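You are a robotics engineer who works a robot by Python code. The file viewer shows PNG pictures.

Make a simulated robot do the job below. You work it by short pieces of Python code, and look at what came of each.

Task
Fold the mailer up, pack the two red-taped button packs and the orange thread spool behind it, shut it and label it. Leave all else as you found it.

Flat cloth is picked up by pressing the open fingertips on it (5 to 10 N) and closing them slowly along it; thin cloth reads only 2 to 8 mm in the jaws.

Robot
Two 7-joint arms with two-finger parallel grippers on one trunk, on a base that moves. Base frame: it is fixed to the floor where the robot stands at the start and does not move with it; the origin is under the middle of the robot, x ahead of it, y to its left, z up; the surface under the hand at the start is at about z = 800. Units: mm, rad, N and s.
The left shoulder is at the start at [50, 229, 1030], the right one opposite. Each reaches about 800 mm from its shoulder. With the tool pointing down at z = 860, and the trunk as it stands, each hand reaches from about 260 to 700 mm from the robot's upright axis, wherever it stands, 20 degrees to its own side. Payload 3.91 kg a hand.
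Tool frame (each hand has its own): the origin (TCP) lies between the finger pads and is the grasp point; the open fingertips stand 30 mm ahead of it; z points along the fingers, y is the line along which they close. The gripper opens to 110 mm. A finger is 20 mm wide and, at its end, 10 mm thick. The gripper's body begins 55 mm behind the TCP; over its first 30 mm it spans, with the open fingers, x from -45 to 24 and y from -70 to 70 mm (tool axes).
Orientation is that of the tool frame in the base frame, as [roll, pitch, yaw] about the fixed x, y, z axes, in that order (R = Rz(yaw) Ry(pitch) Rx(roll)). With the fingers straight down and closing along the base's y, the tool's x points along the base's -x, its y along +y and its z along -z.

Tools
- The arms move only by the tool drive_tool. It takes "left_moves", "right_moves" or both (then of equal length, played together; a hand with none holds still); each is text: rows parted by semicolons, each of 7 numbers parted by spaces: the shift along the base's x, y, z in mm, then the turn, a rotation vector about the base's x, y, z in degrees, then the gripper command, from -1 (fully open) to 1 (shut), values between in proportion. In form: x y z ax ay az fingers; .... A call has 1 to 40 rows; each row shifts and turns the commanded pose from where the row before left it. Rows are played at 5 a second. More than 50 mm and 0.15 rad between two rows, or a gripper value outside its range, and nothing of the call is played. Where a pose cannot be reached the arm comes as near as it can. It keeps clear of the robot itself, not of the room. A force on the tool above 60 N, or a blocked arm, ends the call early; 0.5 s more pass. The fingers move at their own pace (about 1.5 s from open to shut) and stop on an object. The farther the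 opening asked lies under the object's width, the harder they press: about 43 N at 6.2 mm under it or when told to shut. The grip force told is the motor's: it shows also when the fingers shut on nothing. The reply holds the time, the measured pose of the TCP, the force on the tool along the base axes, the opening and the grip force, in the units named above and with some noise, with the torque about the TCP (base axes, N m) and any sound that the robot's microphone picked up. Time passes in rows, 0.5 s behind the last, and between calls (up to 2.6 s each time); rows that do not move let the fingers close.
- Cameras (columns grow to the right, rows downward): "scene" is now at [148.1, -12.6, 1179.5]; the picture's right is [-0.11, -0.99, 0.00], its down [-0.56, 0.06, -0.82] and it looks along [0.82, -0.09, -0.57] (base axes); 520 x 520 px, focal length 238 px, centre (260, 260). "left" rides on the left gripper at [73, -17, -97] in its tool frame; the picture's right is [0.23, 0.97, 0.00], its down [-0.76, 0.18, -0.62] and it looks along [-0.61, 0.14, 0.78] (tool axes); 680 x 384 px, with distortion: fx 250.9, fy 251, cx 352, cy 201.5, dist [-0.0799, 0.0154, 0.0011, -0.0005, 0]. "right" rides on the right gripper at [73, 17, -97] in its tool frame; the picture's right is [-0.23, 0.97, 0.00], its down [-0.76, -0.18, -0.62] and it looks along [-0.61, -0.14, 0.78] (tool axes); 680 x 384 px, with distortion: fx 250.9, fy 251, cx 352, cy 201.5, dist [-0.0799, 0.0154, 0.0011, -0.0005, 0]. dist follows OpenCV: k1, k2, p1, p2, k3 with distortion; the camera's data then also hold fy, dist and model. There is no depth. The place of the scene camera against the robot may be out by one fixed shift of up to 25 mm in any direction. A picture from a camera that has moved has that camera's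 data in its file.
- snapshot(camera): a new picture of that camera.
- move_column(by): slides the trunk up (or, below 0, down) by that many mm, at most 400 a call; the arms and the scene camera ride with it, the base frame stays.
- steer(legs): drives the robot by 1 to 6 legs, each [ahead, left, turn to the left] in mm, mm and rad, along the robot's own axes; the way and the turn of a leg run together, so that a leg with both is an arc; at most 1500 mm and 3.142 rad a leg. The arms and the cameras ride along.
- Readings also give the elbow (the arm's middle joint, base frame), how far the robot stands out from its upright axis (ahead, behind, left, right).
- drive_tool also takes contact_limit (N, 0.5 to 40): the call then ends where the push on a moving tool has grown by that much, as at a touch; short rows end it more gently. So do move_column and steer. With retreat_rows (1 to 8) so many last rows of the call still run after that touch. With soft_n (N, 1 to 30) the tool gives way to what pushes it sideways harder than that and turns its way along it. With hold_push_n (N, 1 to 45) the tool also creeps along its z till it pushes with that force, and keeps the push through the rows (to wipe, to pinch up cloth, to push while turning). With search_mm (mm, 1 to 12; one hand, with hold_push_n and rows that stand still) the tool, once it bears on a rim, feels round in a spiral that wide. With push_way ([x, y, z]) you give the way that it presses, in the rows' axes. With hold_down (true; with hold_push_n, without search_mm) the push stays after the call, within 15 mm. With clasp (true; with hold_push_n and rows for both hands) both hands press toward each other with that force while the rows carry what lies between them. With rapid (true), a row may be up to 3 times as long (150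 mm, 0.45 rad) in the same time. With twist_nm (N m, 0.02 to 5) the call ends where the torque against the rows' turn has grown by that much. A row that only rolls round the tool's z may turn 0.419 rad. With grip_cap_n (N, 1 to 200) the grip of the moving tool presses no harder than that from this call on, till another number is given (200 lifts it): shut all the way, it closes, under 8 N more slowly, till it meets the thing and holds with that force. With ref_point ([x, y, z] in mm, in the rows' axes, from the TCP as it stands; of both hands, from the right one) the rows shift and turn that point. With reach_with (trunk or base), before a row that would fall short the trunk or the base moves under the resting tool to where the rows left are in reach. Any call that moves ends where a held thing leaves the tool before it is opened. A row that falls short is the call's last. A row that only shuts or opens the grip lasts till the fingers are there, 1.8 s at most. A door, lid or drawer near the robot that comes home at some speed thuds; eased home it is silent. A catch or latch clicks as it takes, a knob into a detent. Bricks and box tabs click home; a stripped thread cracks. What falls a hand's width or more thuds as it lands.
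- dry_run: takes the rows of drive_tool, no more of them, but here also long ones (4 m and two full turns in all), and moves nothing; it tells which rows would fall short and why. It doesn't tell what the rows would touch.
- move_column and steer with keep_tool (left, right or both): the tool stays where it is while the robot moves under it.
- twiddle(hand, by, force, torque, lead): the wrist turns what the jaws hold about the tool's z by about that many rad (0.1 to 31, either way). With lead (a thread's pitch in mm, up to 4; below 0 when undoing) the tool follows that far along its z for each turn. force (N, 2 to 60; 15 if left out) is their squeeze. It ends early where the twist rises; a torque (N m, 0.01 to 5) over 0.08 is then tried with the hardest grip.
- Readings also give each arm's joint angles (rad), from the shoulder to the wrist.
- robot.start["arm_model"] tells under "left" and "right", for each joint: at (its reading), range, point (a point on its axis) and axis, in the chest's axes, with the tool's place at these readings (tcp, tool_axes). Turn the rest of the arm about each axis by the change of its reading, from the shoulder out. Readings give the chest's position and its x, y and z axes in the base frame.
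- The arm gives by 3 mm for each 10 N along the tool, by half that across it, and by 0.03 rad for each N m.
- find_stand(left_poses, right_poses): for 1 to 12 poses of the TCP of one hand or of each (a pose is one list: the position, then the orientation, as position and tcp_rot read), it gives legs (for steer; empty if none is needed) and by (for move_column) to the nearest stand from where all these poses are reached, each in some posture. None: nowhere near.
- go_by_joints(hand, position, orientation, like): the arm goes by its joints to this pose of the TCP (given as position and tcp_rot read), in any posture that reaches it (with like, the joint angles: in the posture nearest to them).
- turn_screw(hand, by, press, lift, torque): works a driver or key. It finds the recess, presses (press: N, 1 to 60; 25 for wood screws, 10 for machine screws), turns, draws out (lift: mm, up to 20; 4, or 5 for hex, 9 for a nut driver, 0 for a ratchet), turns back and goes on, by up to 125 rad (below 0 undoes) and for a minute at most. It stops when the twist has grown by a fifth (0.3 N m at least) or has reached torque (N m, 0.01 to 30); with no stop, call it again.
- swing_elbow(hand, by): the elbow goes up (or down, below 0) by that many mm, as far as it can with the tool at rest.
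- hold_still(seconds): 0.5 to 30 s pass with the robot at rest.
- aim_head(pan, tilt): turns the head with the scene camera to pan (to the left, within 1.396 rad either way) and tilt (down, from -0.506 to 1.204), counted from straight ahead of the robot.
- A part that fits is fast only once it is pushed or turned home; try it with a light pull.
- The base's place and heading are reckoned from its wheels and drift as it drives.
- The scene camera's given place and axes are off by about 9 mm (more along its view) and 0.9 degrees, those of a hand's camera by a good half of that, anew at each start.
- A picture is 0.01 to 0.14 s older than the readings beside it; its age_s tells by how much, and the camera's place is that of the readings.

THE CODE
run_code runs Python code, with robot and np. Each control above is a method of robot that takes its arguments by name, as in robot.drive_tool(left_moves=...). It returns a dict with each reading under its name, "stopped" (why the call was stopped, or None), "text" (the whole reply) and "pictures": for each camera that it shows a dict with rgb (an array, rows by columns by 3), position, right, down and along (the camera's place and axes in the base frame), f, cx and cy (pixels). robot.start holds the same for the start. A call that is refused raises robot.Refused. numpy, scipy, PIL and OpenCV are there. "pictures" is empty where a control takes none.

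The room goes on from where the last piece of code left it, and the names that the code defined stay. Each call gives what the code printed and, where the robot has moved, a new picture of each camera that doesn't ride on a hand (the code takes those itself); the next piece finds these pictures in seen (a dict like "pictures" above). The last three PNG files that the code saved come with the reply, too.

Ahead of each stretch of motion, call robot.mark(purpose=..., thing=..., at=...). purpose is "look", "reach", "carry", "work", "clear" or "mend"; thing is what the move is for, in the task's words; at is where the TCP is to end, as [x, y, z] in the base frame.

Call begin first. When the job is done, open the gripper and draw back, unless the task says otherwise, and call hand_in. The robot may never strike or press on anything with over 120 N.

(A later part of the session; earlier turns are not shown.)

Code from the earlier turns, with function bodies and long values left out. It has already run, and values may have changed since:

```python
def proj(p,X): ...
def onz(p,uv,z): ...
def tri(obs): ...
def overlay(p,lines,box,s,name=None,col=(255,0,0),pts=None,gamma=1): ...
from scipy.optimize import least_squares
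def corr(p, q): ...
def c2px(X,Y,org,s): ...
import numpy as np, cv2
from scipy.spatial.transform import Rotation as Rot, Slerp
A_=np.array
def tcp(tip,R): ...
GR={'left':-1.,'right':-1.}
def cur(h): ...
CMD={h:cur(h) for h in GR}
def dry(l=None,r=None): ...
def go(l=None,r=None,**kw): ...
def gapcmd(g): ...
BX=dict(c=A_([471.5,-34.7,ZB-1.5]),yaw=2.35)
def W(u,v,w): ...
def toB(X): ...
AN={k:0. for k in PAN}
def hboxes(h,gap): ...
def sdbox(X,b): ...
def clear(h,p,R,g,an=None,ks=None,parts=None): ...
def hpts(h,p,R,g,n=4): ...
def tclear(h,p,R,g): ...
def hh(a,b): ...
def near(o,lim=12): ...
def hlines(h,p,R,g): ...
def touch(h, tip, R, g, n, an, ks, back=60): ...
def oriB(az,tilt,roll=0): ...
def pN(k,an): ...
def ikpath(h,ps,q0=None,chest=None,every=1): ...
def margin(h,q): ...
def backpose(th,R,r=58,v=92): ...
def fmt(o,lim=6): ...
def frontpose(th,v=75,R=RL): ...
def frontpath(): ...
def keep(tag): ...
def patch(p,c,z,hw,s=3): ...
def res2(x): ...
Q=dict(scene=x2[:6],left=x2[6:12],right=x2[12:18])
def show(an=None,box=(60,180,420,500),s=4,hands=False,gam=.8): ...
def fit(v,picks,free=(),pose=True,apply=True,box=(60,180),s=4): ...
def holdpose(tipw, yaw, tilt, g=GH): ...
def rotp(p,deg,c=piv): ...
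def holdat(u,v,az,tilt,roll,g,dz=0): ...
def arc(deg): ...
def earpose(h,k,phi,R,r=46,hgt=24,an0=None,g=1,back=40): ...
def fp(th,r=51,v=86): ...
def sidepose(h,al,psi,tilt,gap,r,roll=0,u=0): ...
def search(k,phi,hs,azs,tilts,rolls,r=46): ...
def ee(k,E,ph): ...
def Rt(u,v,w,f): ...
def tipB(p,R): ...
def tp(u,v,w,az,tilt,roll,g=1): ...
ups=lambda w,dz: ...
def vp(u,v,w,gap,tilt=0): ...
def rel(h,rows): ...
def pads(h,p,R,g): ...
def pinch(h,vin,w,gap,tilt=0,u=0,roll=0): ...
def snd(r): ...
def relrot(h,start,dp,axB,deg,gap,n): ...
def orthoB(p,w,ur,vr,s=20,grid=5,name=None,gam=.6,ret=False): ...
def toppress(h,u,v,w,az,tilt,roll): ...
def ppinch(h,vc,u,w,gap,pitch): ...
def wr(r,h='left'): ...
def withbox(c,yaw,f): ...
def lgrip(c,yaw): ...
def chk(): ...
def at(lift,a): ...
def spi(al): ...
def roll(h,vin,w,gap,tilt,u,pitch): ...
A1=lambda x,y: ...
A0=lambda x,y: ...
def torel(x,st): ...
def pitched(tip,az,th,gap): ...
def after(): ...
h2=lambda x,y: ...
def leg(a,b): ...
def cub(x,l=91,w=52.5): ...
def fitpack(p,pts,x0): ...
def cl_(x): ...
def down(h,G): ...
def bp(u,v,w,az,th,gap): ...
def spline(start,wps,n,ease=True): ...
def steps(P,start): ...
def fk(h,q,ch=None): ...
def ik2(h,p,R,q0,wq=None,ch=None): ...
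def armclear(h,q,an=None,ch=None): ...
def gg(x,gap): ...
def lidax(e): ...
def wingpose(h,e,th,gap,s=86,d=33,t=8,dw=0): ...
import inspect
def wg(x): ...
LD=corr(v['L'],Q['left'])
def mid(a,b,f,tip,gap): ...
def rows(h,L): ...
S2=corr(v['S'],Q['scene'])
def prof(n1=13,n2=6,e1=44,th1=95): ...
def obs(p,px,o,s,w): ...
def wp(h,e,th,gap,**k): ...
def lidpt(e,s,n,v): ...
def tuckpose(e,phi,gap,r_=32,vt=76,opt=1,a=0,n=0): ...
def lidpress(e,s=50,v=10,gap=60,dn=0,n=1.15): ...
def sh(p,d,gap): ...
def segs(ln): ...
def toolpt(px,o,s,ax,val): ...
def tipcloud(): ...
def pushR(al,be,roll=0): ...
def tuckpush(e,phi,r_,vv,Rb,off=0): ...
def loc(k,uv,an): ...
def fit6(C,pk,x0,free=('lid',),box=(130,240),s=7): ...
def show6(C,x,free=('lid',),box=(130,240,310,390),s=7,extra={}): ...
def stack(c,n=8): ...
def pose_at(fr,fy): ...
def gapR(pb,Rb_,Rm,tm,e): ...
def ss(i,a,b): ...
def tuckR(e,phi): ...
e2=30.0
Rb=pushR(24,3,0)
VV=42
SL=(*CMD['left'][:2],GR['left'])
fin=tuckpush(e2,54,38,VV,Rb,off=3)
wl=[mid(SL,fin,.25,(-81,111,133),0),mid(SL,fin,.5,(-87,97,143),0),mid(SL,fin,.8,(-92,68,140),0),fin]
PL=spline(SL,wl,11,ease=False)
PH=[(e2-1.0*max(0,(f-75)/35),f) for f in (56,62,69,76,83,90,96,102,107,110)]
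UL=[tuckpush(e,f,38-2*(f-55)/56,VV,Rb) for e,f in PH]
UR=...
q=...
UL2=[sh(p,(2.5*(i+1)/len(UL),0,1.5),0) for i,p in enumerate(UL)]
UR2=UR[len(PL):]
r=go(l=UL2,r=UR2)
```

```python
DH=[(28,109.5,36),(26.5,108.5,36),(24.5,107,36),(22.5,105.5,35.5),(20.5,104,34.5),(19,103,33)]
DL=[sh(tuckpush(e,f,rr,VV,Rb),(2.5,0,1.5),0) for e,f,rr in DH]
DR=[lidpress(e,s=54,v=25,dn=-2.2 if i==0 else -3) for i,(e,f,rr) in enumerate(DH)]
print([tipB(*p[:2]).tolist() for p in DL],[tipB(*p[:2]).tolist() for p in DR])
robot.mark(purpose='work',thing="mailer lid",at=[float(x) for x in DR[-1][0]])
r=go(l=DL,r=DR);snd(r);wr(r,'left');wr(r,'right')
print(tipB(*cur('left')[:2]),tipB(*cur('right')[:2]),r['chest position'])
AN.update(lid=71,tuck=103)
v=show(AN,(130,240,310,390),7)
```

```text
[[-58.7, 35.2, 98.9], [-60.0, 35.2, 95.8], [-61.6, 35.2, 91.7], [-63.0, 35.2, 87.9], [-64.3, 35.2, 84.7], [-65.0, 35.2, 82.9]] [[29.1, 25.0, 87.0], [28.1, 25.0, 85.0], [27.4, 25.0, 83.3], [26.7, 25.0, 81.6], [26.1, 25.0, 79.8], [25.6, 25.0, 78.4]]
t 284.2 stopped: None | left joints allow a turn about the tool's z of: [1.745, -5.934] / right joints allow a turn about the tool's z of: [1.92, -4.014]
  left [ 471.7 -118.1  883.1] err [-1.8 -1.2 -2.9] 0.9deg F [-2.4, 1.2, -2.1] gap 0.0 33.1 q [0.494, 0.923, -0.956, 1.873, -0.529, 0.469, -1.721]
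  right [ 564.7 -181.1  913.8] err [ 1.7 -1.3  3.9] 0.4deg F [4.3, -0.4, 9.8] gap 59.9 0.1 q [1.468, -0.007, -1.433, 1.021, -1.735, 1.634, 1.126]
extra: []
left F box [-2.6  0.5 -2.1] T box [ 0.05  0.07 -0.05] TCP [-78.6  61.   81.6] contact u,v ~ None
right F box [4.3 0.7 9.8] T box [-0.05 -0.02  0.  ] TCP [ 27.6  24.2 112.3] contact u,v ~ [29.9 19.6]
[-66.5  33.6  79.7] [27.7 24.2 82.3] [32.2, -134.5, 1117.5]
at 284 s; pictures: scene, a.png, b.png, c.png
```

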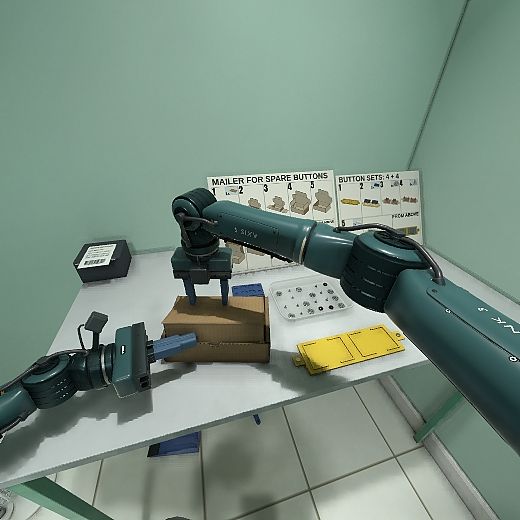

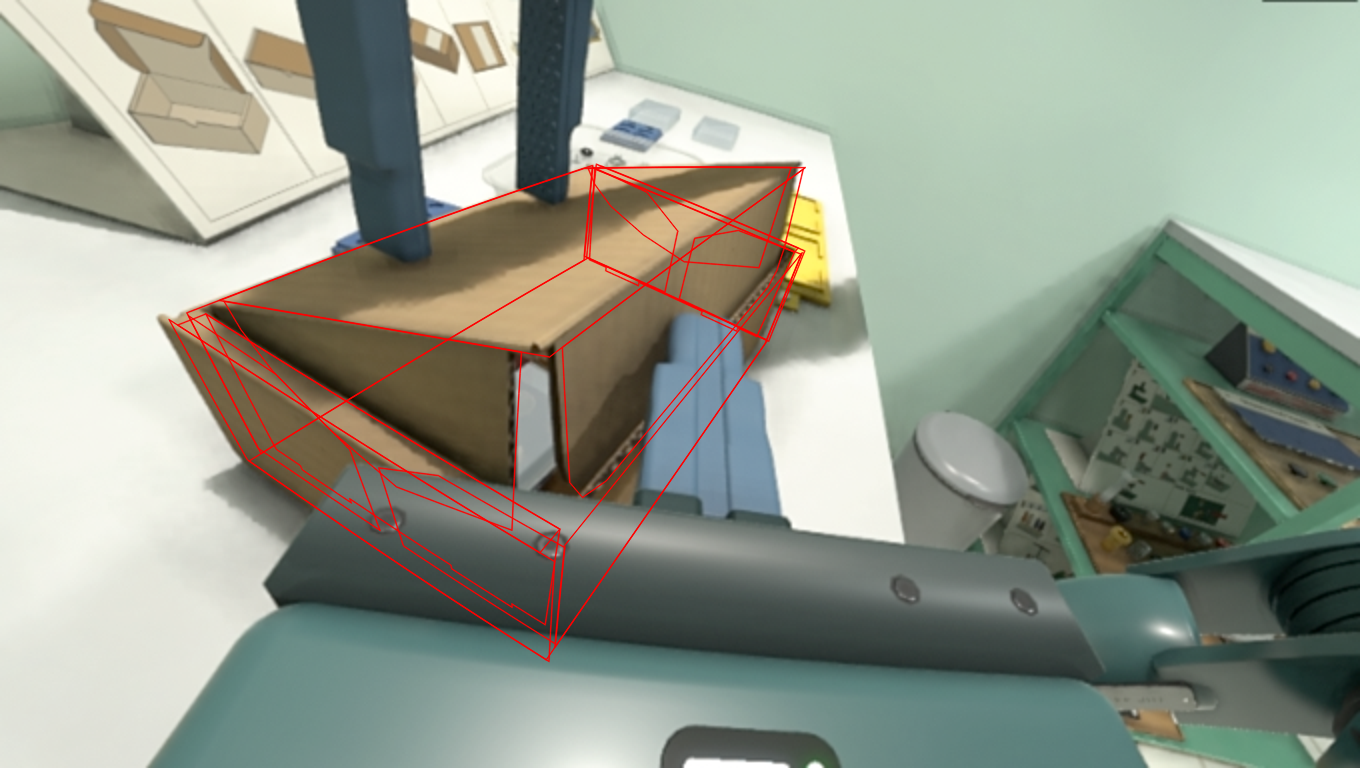

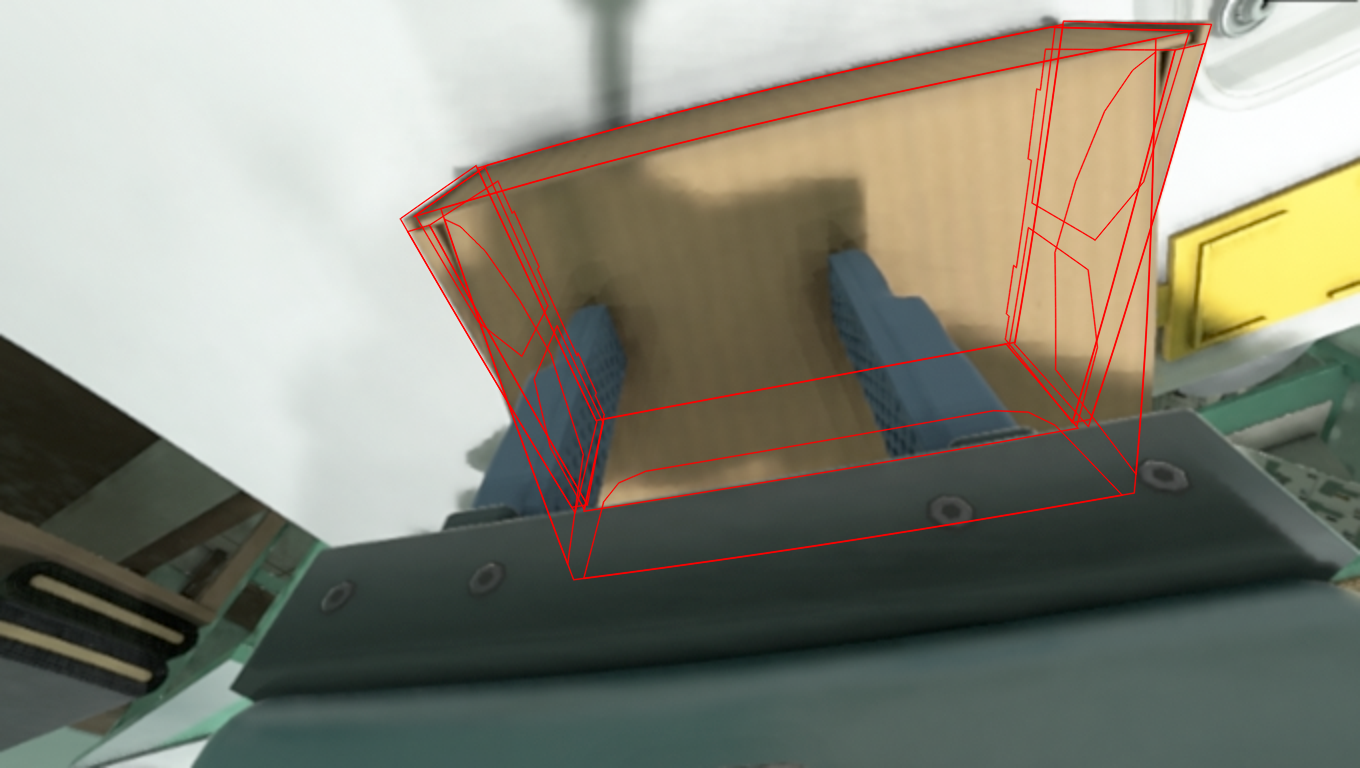

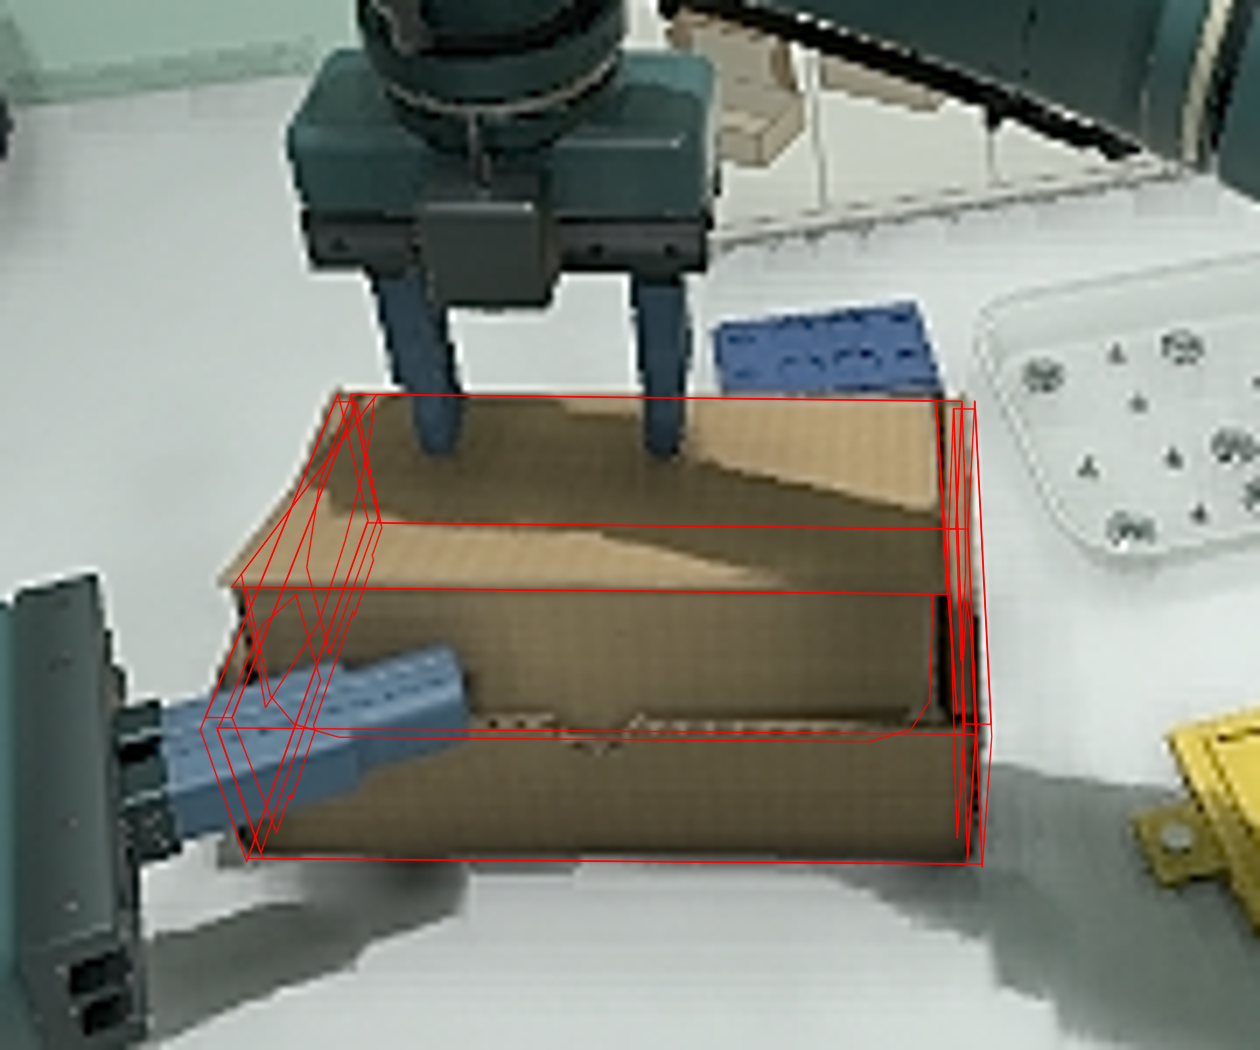

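```python
def horiz(tip,az,pitch,side,gap):
    a,b=np.radians([az,pitch]);z=A_([np.cos(a)*np.cos(b),np.sin(a)*np.cos(b),-np.sin(b)]);x=side*A_([-np.sin(a),np.cos(a),0])
    R_=np.stack([x,np.cross(z,x),z],1);return (tcp(A_(tip,float),R_),R_,gapcmd(gap))
SL=(*CMD['left'][:2],1.)
for side in(1,-1):
    pre=horiz([745,112,876],0,4,side,30);gr=horiz([810,112,873.5],0,4,side,0)
    pl_=horiz(W(-44,-8,79),BX['yaw'],8,side,0)
    P=spline(SL,[sh(SL,(-18,25,12),0),pre],22)+spline(pre,[gr],2)+spline(gr,[horiz([760,112,895],0,4,side,0),horiz(W(-50,120,120),-10,6,side,0),pl_],14)
    q=r['left_joint angles'];print('side',side,steps(P,SL))
    for i,p_ in enumerate(P):
        q,er=ik2('left',p_[0],p_[1],q)
        if i%4==1 or i==len(P)-1: print(i,(p_[0]+30*p_[1][:,2]).round(),q.round(2),round(er,1),tclear('left',*p_),fk('left',q)[0][3].round())
    print(dry(l=P))
overlay(LD,[],(370,80,550,220),7,'a.png',gamma=1.0)
overlay(S2,[],(290,215,345,260),16,'b.png',gamma=1.0)
overlay(S2,[],(70,230,140,290),12,'c.png',gamma=1.0)
```

```text
side 1 (np.float64(47.9), np.float64(9.3))
1 [ 467. -114.  896.] [ 0.47  1.05 -0.95  1.93 -0.36  0.5  -1.85] 0.0 50.9 [244. 328. 972.]
5 [472. -55. 898.] [ 0.41  1.19 -0.94  1.9  -0.06  0.63 -2.07] 0.0 41.9 [ 223.  353. 1004.]
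9 [498.   8. 900.] [ 0.32  1.28 -0.94  1.82  0.35  0.76 -2.24] 0.0 17.1 [ 206.  366. 1021.]
13 [561.  61. 900.] [ 0.28  1.23 -0.94  1.74  0.86  0.78 -2.29] 0.0 -3.7 [ 205.  361. 1007.]
17 [655.  97. 891.] [ 0.39  1.08 -0.92  1.7   1.64  0.65 -2.54] 0.0 -14.8 [229. 335. 973.]
21 [745. 112. 876.] [ 0.62  0.85 -0.91  1.53  2.49  0.68 -2.98] 0.0 18.1 [285. 283. 948.]
25 [760. 112. 895.] [ 0.72  0.87 -0.99  1.51  2.56  0.68 -2.99] 0.0 37.1 [299. 284. 964.]
29 [614.  50. 915.] [ 0.68  1.08 -1.21  2.11  2.57  1.1  -2.99] 0.0 58.2 [265. 328. 994.]
33 [510. -80. 921.] [ 1.07  0.77 -1.8   2.33  2.59  1.61 -2.99] 0.0 66.2 [ 351.  251. 1000.]
37 [ 487. -194.  880.] [ 1.04  0.38 -1.85  2.09  2.63  1.7  -2.99] 0.0 29.0 [381. 140. 963.]
every row is in reach
every row is in reach
side -1 (np.float64(47.9), np.float64(8.7))
1 [ 467. -114.  896.] [ 0.47  1.05 -0.95  1.93 -0.37  0.5  -1.85] 0.0 50.9 [244. 327. 972.]
5 [472. -56. 895.] [ 0.44  1.22 -0.94  1.93 -0.19  0.57 -2.03] 0.0 54.4 [ 224.  356. 1012.]
9 [498.   7. 890.] [ 0.43  1.39 -0.94  1.96 -0.09  0.48 -2.23] 0.0 51.1 [ 203.  376. 1058.]
13 [561.  61. 882.] [ 0.46  1.44 -0.93  1.98 -0.15  0.11 -2.42] 0.0 41.6 [ 199.  380. 1073.]
17 [654.  97. 877.] [ 0.58  1.23 -0.99  1.88 -0.24 -0.41 -2.8 ] 0.0 28.6 [ 236.  355. 1023.]
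21 [745. 112. 876.] [ 0.66  0.87 -0.99  1.53 -0.65 -0.7  -2.93] 0.0 18.1 [290. 286. 957.]
25 [760. 112. 895.] [ 0.72  0.87 -0.99  1.51 -0.58 -0.68 -2.99] 0.0 37.1 [299. 283. 964.]
29 [614.  50. 915.] [ 0.68  1.08 -1.21  2.11 -0.57 -1.1  -2.99] 0.0 58.2 [265. 328. 994.]
33 [510. -80. 921.] [ 1.07  0.77 -1.8   2.33 -0.55 -1.61 -2.99] 0.0 66.2 [351. 251. 999.]
37 [ 487. -194.  880.] [ 1.04  0.38 -1.85  2.08 -0.51 -1.7  -2.99] 0.0 29.0 [381. 140. 963.]
every row is in reach
every row is in reach
at 284 s; pictures: scene, a.png, b.png, c.png
```

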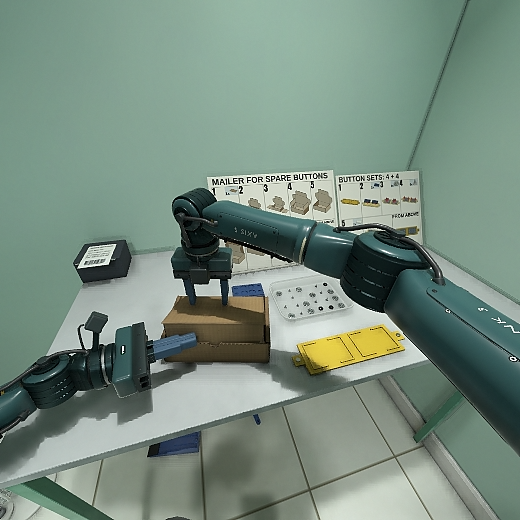

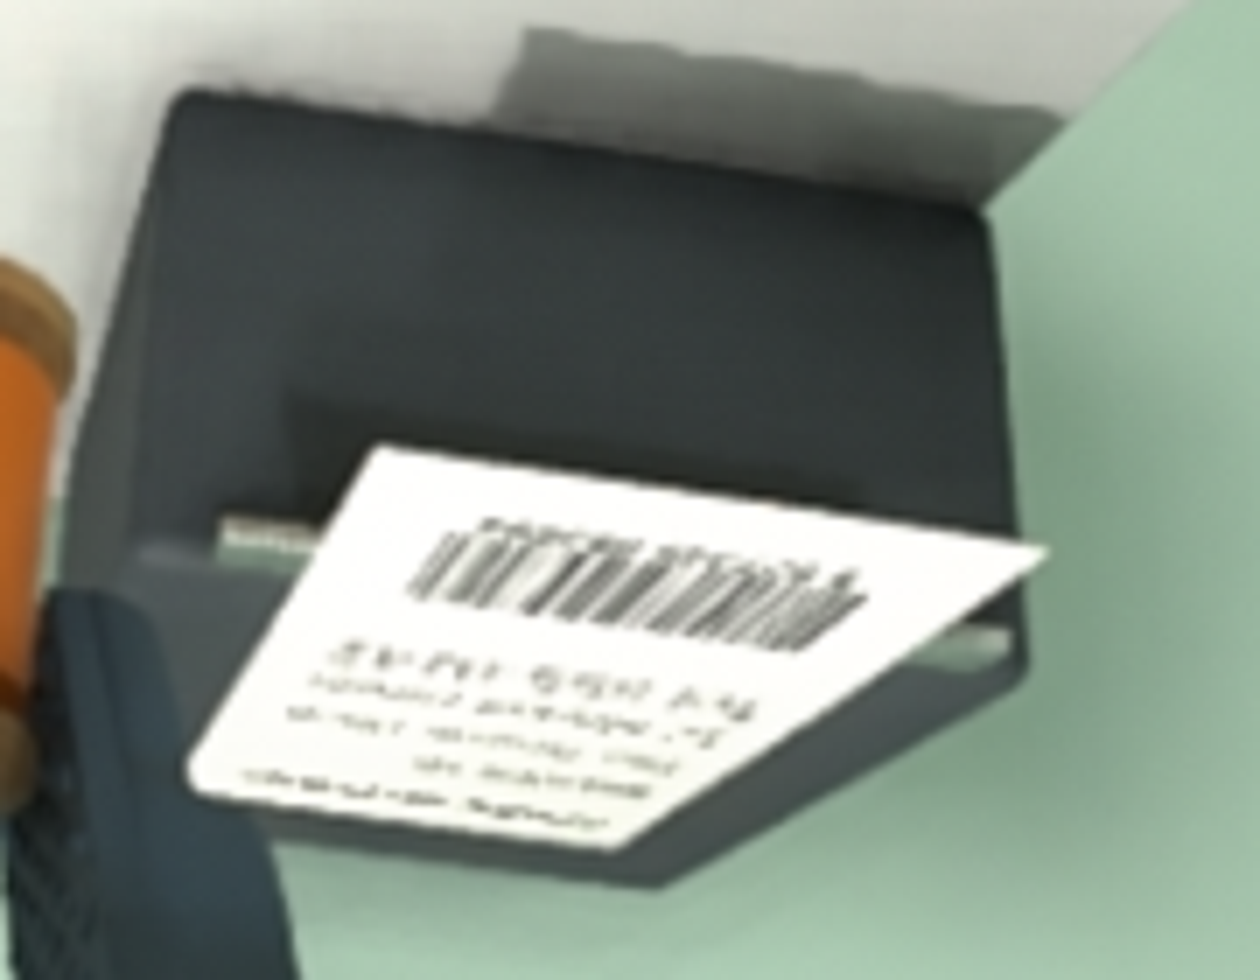

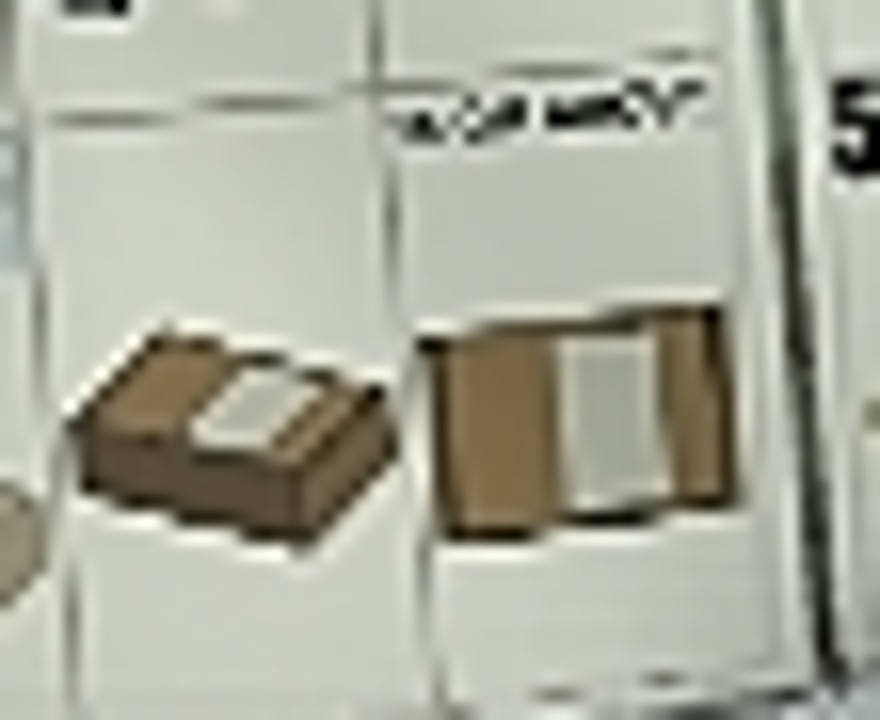

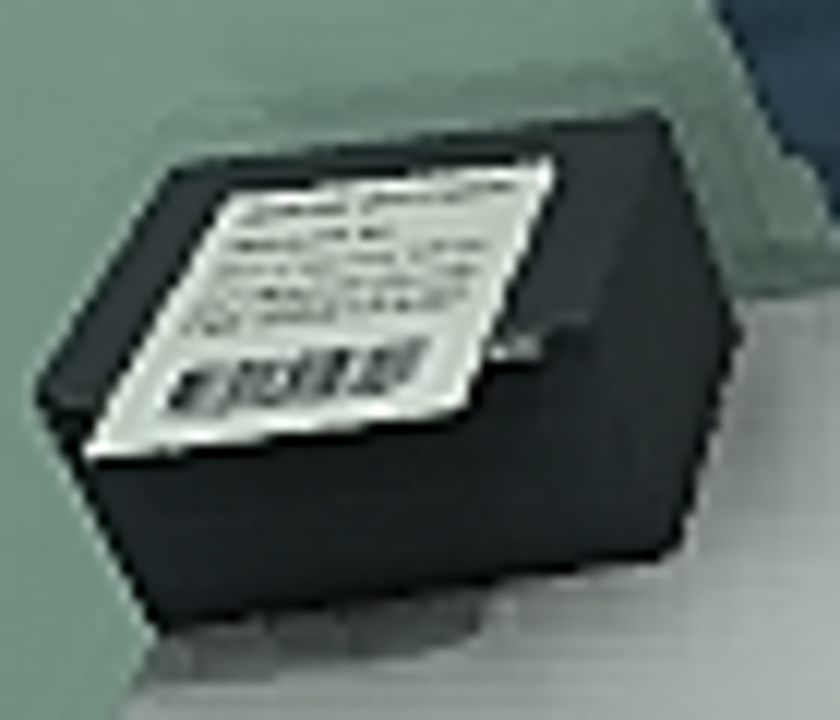

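```python
q0=A_(r['left_joint angles'])
pre=horiz([752,112,876],0,4,1,24)
qp,er=ik2('left',pre[0],pre[1],[0.66,0.87,-0.99,1.53,-0.65,-0.7,0.21]);print(qp.round(2),er)
from scipy.interpolate import PchipInterpolator
n=20;f=np.linspace(0,1,n+1)[1:];f=.55*f+.45*f*f*(3-2*f)
tipsW=A_([SL[0]+30*SL[1][:,2],W(-82,48,88),W(-92,125,100),[560,55,895],[670,103,882],[752,112,876]])
dd=np.r_[0,np.cumsum(np.linalg.norm(np.diff(tipsW,axis=0),axis=1))];TP=PchipInterpolator(dd/dd[-1],tipsW)(f)
R0_=fk('left',q0)[1];R1_=fk('left',qp)[1]
c0_=Rot.from_matrix(SL[1]@R0_.T).as_rotvec()
PL=[]
for fi,tp in zip(f,TP):
    g_=np.clip((fi-.04)/.96,0,1)
    Ri=Rot.from_rotvec(c0_*(1-g_)).as_matrix()@fk('left',q0+(qp-q0)*g_)[1]
    PL.append((tcp(tp,Ri),Ri,1. if fi<.6 else gapcmd(24)))
ER=[19,18.5,16,13,10,7,4,2,0.5,0]
PRs=[lidpress(e,s=54,v=25,dn=d_) for e,d_ in zip(ER,[-3,-3,-3.5,-4,-4.5,-5,-5,-5.5,-5.5,-6])]
PRs+=[PRs[-1]]*(n-len(PRs))
print(steps(PL,SL))
q=q0
for p_,pr in zip(PL,PRs):
    q,er=ik2('left',p_[0],p_[1],q)
    print((p_[0]+30*p_[1][:,2]).round(),fmt(clear('left',*p_),25),q.round(2),round(er,1),tclear('left',*p_),hh(p_,pr))
print(dry(l=PL,r=PRs))
```

```text
[ 0.68  0.86 -0.99  1.5  -0.65 -0.68  0.21] 9.277182108119638e-05
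(np.float64(26.0), np.float64(8.2))
[ 468. -136.  888.] {'front': (12.0, 'tip-'), 'lid': (15.1, 'tip-'), 'tuck': (9.0, 'tip-'), 'feL': (23.8, 'fin-'), 'sideL': (24.5, 'fin-'), 'topL': (24.7, 'fin-'), 'inL': (24.7, 'fin-')} [ 0.47  0.97 -0.95  1.91 -0.46  0.46 -1.79] 0.0 42.2 81.3
[ 465. -123.  891.] {'front': (16.7, 'tip-'), 'lid': (18.9, 'tip-'), 'tuck': (16.0, 'tip-')} [ 0.45  1.03 -0.95  1.96 -0.39  0.42 -1.8 ] 0.0 44.8 84.0
[ 467. -105.  895.] {'front': (21.7, 'tip-'), 'lid': (21.0, 'tip-'), 'tuck': (20.1, 'tip-')} [ 0.43  1.1  -0.94  2.02 -0.27  0.36 -1.82] 0.0 47.6 81.2
[469. -83. 899.] {'lid': (23.5, 'tip-'), 'tuck': (24.1, 'tip-')} [ 0.4   1.19 -0.94  2.06 -0.09  0.31 -1.89] 0.0 49.8 79.1
[474. -61. 901.] {} [ 0.37  1.27 -0.93  2.1   0.17  0.28 -2.03] 0.0 49.3 83.9
[480. -39. 901.] {} [ 0.33  1.33 -0.92  2.13  0.48  0.26 -2.23] 0.0 46.5 93.4
[491. -17. 901.] {} [ 0.31  1.39 -0.91  2.14  0.78  0.26 -2.4 ] 0.0 43.3 102.5
[507.   5. 900.] {} [ 0.3   1.42 -0.91  2.12  1.04  0.28 -2.52] 0.0 39.9 116.3
[526.  27. 898.] {} [ 0.3   1.43 -0.91  2.1   1.26  0.29 -2.61] 0.0 36.5 133.5
[547.  45. 896.] {} [ 0.31  1.42 -0.91  2.07  1.5   0.3  -2.72] 0.0 33.3 148.6
[568.  60. 894.] {} [ 0.33  1.4  -0.91  2.05  1.75  0.31 -2.85] 0.0 30.4 164.1
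[590.  74. 892.] {} [ 0.35  1.36 -0.9   2.01  1.97  0.34 -2.96] 0.0 27.2 167.4
[614.  85. 889.] {} [ 0.49  1.32 -1.03  1.95  2.13  0.4  -2.99] 0.1 23.8 165.4
[638.  95. 885.] {} [ 0.61  1.27 -1.14  1.9   2.25  0.47 -2.99] 0.0 21.0 167.5
[661. 101. 883.] {} [ 0.66  1.21 -1.16  1.83  2.35  0.52 -2.99] 0.0 18.9 172.7
[683. 105. 881.] {} [ 0.69  1.14 -1.16  1.77  2.42  0.58 -2.98] 0.0 17.8 179.1
[703. 108. 879.] {} [ 0.71  1.07 -1.16  1.7   2.46  0.63 -2.96] 0.0 17.3 178.8
[722. 110. 878.] {} [ 0.74  1.01 -1.16  1.63  2.49  0.67 -2.92] 0.0 17.3 172.8
[738. 112. 877.] {} [ 0.76  0.95 -1.16  1.56  2.5   0.7  -2.88] 0.0 17.6 168.4
[752. 112. 876.] {} [ 0.78  0.89 -1.16  1.5   2.5   0.73 -2.84] 0.0 18.1 162.8
every row is in reach
every row is in reach
at 284 s; pictures: scene
```

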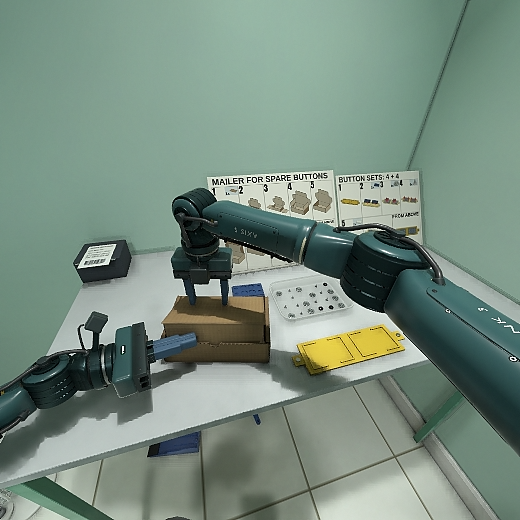

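```python
def hroll(tip,az,pitch,roll,gap):
    p_=horiz(tip,az,pitch,1,gap);R_=p_[1]@Rot.from_euler('z',roll,degrees=True).as_matrix();return (p_[0],R_,p_[2])
z0=SL[1][:,2];az0=np.degrees(np.arctan2(z0[1],z0[0]))
ro0=np.degrees(Rot.from_matrix(horiz([0,0,0],az0,3,1,0)[1].T@SL[1]).as_rotvec());print(az0,ro0)
n=20;PL=[]
for fi,tp in zip(f,TP):
    PL.append(hroll(tp,az0*(1-np.clip((fi-.08)/.92,0,1)**1.1),3+fi,ro0[2]*(1-np.clip((fi-.02)/.8,0,1)),0 if fi<.6 else 24))
print(steps(PL,SL))
q=q0
for p_,pr in zip(PL,PRs):
    q,er=ik2('left',p_[0],p_[1],q)
    print((p_[0]+30*p_[1][:,2]).round(),fmt(clear('left',*p_),15),q.round(2),round(er,1),tclear('left',*p_),hh(p_,pr))
gr=horiz([810,112,873.5],0,4,1,0);pl_=horiz(W(-44,-22,79),BX['yaw'],8,1,0)
P=spline(PL[-1],[gr],2)+spline(gr,[horiz([760,112,895],0,4,1,0),horiz(W(-50,120,120),-10,6,1,0),pl_],14)
print(dry(l=PL+P))
```

```text
-81.0276153519444 [ 0.  0. 90.]
(np.float64(26.0), np.float64(9.1))
[ 468. -136.  888.] {'front': (11.8, 'tip-'), 'tuck': (9.2, 'tip-')} [ 0.47  0.97 -0.95  1.91 -0.46  0.46 -1.77] 0.0 41.2 82.1
[ 465. -123.  891.] {} [ 0.47  1.02 -0.95  1.93 -0.4   0.48 -1.74] 0.0 40.9 84.1
[ 467. -105.  895.] {} [ 0.45  1.08 -0.95  1.95 -0.29  0.47 -1.74] 0.0 41.0 81.2
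[469. -83. 899.] {} [ 0.42  1.16 -0.94  1.99 -0.14  0.45 -1.78] 0.0 41.1 79.1
[474. -61. 901.] {} [ 0.39  1.24 -0.94  2.02  0.06  0.42 -1.85] 0.0 40.3 83.8
[480. -39. 901.] {} [ 0.35  1.3  -0.93  2.04  0.28  0.41 -1.95] 0.0 37.0 93.8
[491. -17. 901.] {} [ 0.32  1.35 -0.93  2.04  0.48  0.41 -2.02] 0.0 32.8 103.6
[507.   5. 900.] {} [ 0.31  1.38 -0.93  2.03  0.67  0.42 -2.06] 0.0 28.9 117.9
[526.  27. 898.] {} [ 0.3   1.39 -0.93  2.    0.85  0.42 -2.08] 0.0 25.6 133.5
[547.  45. 896.] {} [ 0.31  1.39 -0.93  1.98  1.03  0.41 -2.11] 0.0 23.3 148.6
[568.  60. 894.] {} [ 0.32  1.37 -0.92  1.95  1.24  0.4  -2.18] 0.0 21.9 164.1
[590.  74. 892.] {} [ 0.34  1.34 -0.92  1.92  1.47  0.39 -2.27] 0.0 20.9 174.6
[614.  85. 889.] {} [ 0.37  1.29 -0.92  1.88  1.69  0.39 -2.37] 0.0 20.3 181.3
[638.  95. 885.] {} [ 0.41  1.23 -0.92  1.84  1.91  0.4  -2.47] 0.0 20.7 185.4
[661. 101. 883.] {} [ 0.45  1.16 -0.92  1.79  2.11  0.44 -2.57] 0.0 22.2 192.2
[683. 105. 881.] {} [ 0.49  1.09 -0.92  1.74  2.26  0.48 -2.68] 0.0 22.7 197.5
[703. 108. 879.] {} [ 0.53  1.02 -0.92  1.68  2.37  0.53 -2.8 ] 0.0 21.2 192.7
[722. 110. 878.] {} [ 0.57  0.95 -0.92  1.62  2.43  0.58 -2.89] 0.0 19.9 181.7
[738. 112. 877.] {} [ 0.6   0.89 -0.91  1.56  2.47  0.62 -2.94] 0.0 18.9 172.7
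[752. 112. 876.] {} [ 0.63  0.84 -0.91  1.5   2.49  0.66 -2.98] 0.0 18.1 162.8
every row is in reach
every row is in reach
at 284 s; pictures: scene
```

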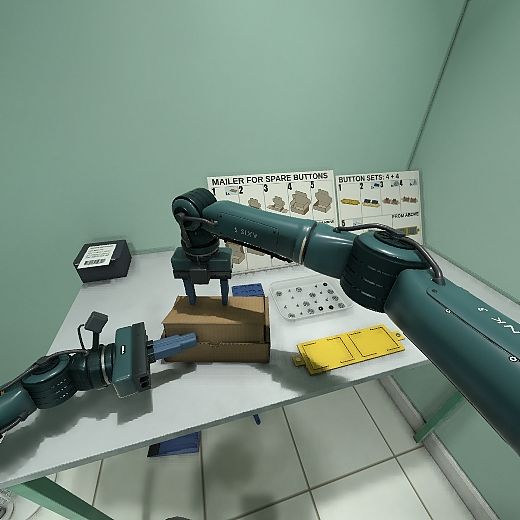

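```python
n=22;f=np.linspace(0,1,n+1)[1:];f=.55*f+.45*f*f*(3-2*f);TP=PchipInterpolator(dd/dd[-1],tipsW)(f)
PL=[hroll(tp,az0*(1-np.clip((fi-.08)/.92,0,1)**1.1),3+fi,90*(1-np.clip((fi-.02)/.8,0,1)),0 if fi<.6 else 24) for fi,tp in zip(f,TP)]
PRs=PRs[:10]+[PRs[9]]*(n-10)
print(steps(PL,SL))
robot.mark(purpose='work',thing="mailer lid",at=[float(x) for x in PRs[-1][0]])
r=go(l=PL,r=PRs);snd(r);wr(r,'left');wr(r,'right')
print(tipB(*cur('right')[:2]),r['chest position'],r['left_elbow'])
AN.update(lid=90,tuck=90)
v=show(AN,(130,240,310,390),7)
```

```text
(np.float64(23.6), np.float64(8.3))
t 289.7 stopped: None | left joints allow a turn about the tool's z of: [4.014, -2.269] / right joints allow a turn about the tool's z of: [1.92, -4.014]
  left [720.8 109.7 875.7] err [-1.3 -2.3 -2.4] 0.4deg F [0.8, -0.9, -0.2] gap 24.1 0.1 q [0.312, 0.15, 0.124, 1.497, 0.059, -0.323, -1.522]
  right [ 561.4 -180.6  895.1] err [ 0.6 -1.4  5.9] 0.3deg F [-1.2, -1.5, 13.7] gap 59.9 0.1 q [1.436, -0.002, -1.45, 1.038, -1.752, 1.602, 1.138]
extra: []
left F box [ 1.  -0.7 -0.2] T box [-0.02  0.01 -0.01] TCP [103.  345.6  74.2] contact u,v ~ None
right F box [-0.8 -1.8 13.7] T box [-0.04 -0.11  0.01] TCP [24.3 23.9 93.6] contact u,v ~ [32.7 20.8]
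[24.4 23.8 63.6] [32.1, -135.2, 1115.7] [237.5, 115.5, 830.3]
at 290 s; pictures: scene, a.png, b.png, c.png
```

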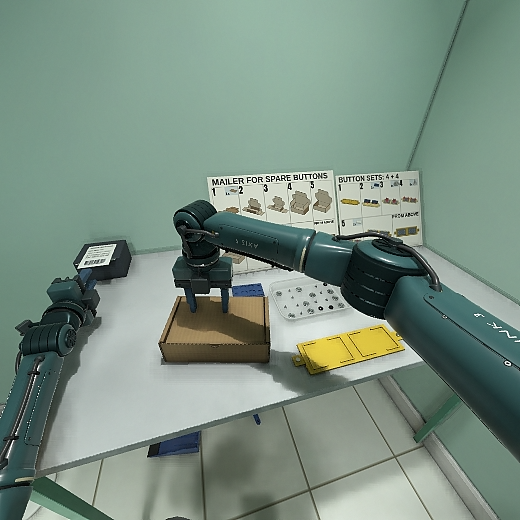

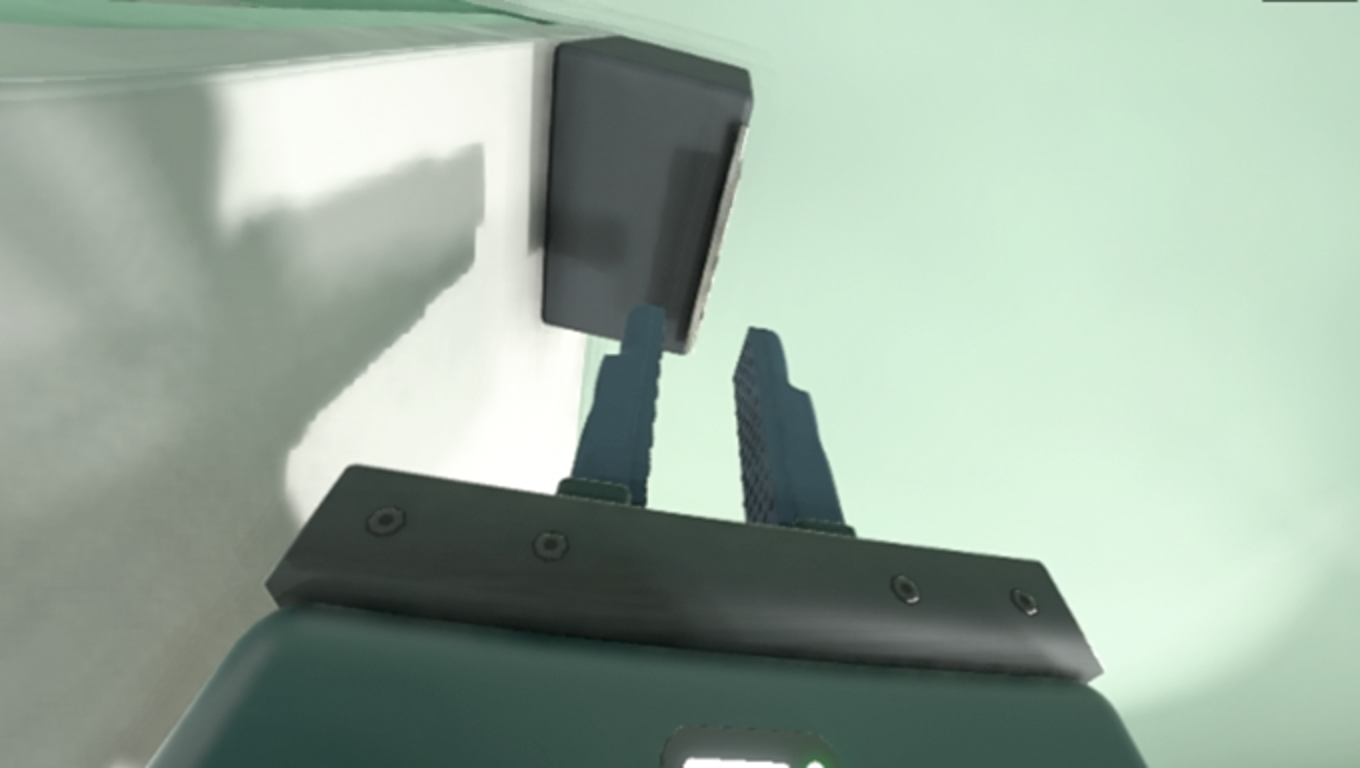

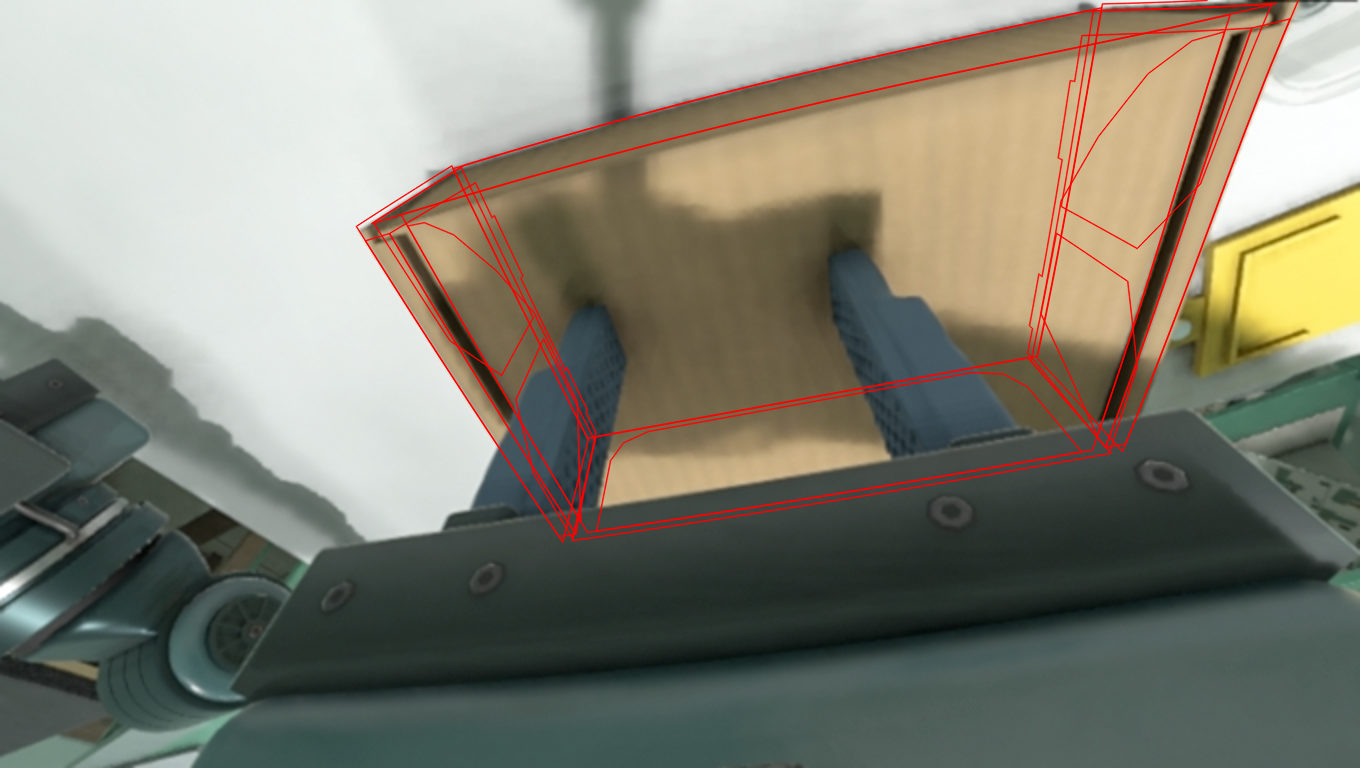

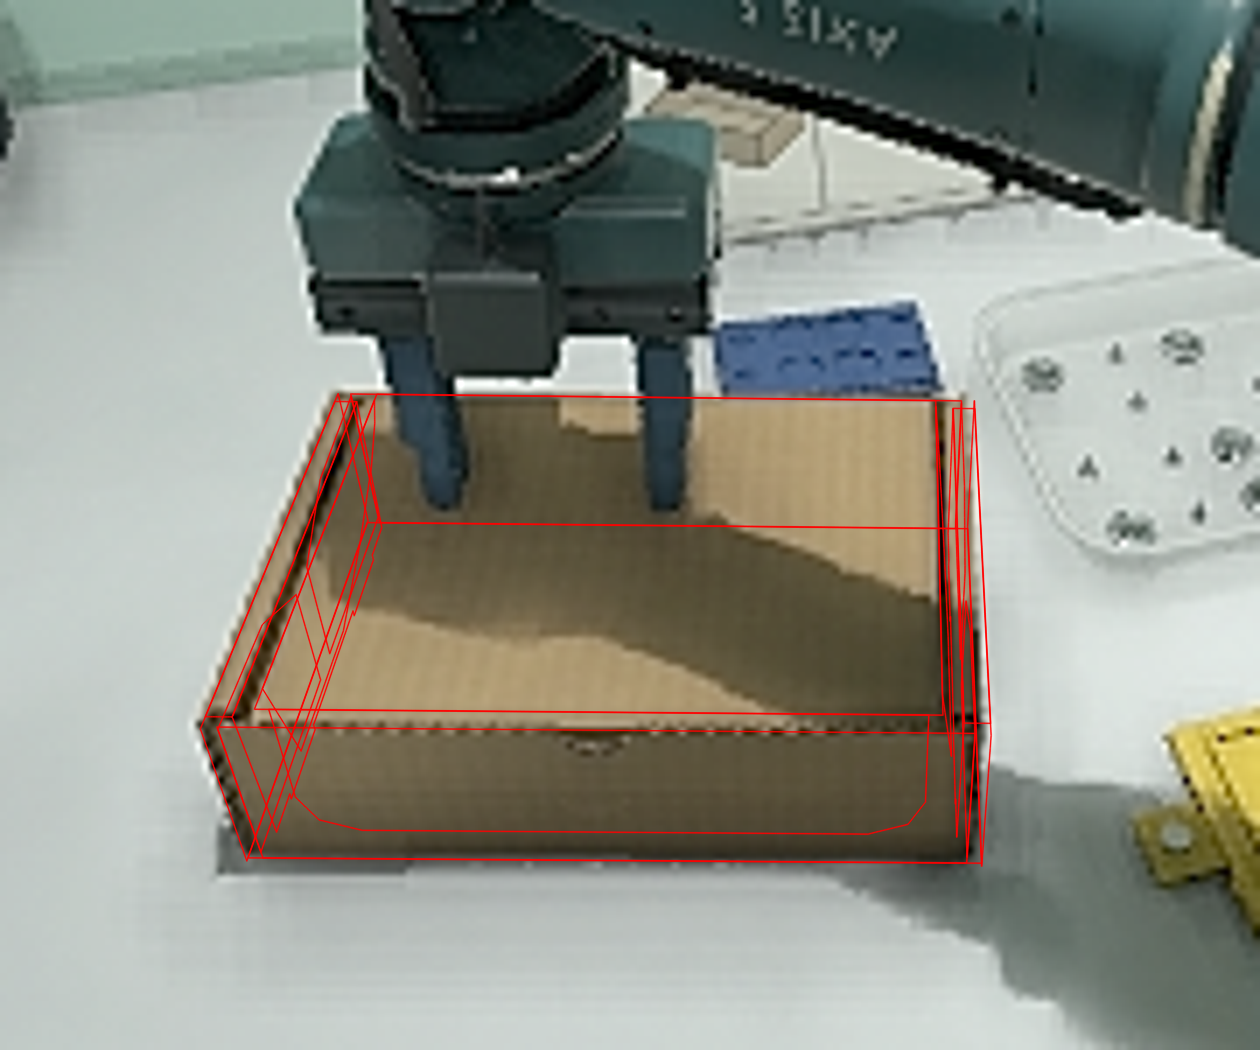

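```python
LF=corr(v['L'],Q['left']);S3=corr(v['S'],Q['scene'])
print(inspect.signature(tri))
def tri2(obs_):
    def f_(X): return np.ravel([(proj(p_,[X])[0]-A_(u_))/w_ for p_,u_,w_ in obs_])
    so=least_squares(f_,[800,110,873.]);return so.x.round(1),f_(so.x).round(1)
LDp=dict(nr=(380,445),nl=(1048,550),fl=(618,850));S2p=dict(nl=(88,457),nr=(465,412),fr=(552,158),fl=(228,192))
for k in LDp: print(k,tri2([(LD,c2px(*LDp[k],(370,80),7),1),(S2,c2px(*S2p[k],(70,230),12),1)]),onz(LD,c2px(*LDp[k],(370,80),7),873.5).round(1),onz(S2,c2px(*S2p[k],(70,230),12),873.5).round(1))
lab=A_([[795.5,74,873.5],[795.5,150,873.5],[913,150,873.5],[913,74,873.5],[795.5,74,873.5]])
overlay(LF,segs([lab]),(300,20,420,190),6,'a.png',gamma=1.2)
overlay(LF,[],(300,20,420,190),6,'b.png',gamma=1.6)
overlay(S3,segs([lab]),(60,230,140,310),11,'c.png',gamma=1)
print(LF['position'])
```

```text
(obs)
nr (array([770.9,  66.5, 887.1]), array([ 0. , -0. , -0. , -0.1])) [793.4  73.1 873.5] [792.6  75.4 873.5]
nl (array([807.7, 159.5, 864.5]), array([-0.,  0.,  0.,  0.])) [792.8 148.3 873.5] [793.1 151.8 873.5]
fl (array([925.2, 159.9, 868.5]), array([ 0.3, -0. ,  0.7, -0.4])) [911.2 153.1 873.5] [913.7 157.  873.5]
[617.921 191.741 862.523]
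at 290 s; pictures: a.png, b.png, c.png
```

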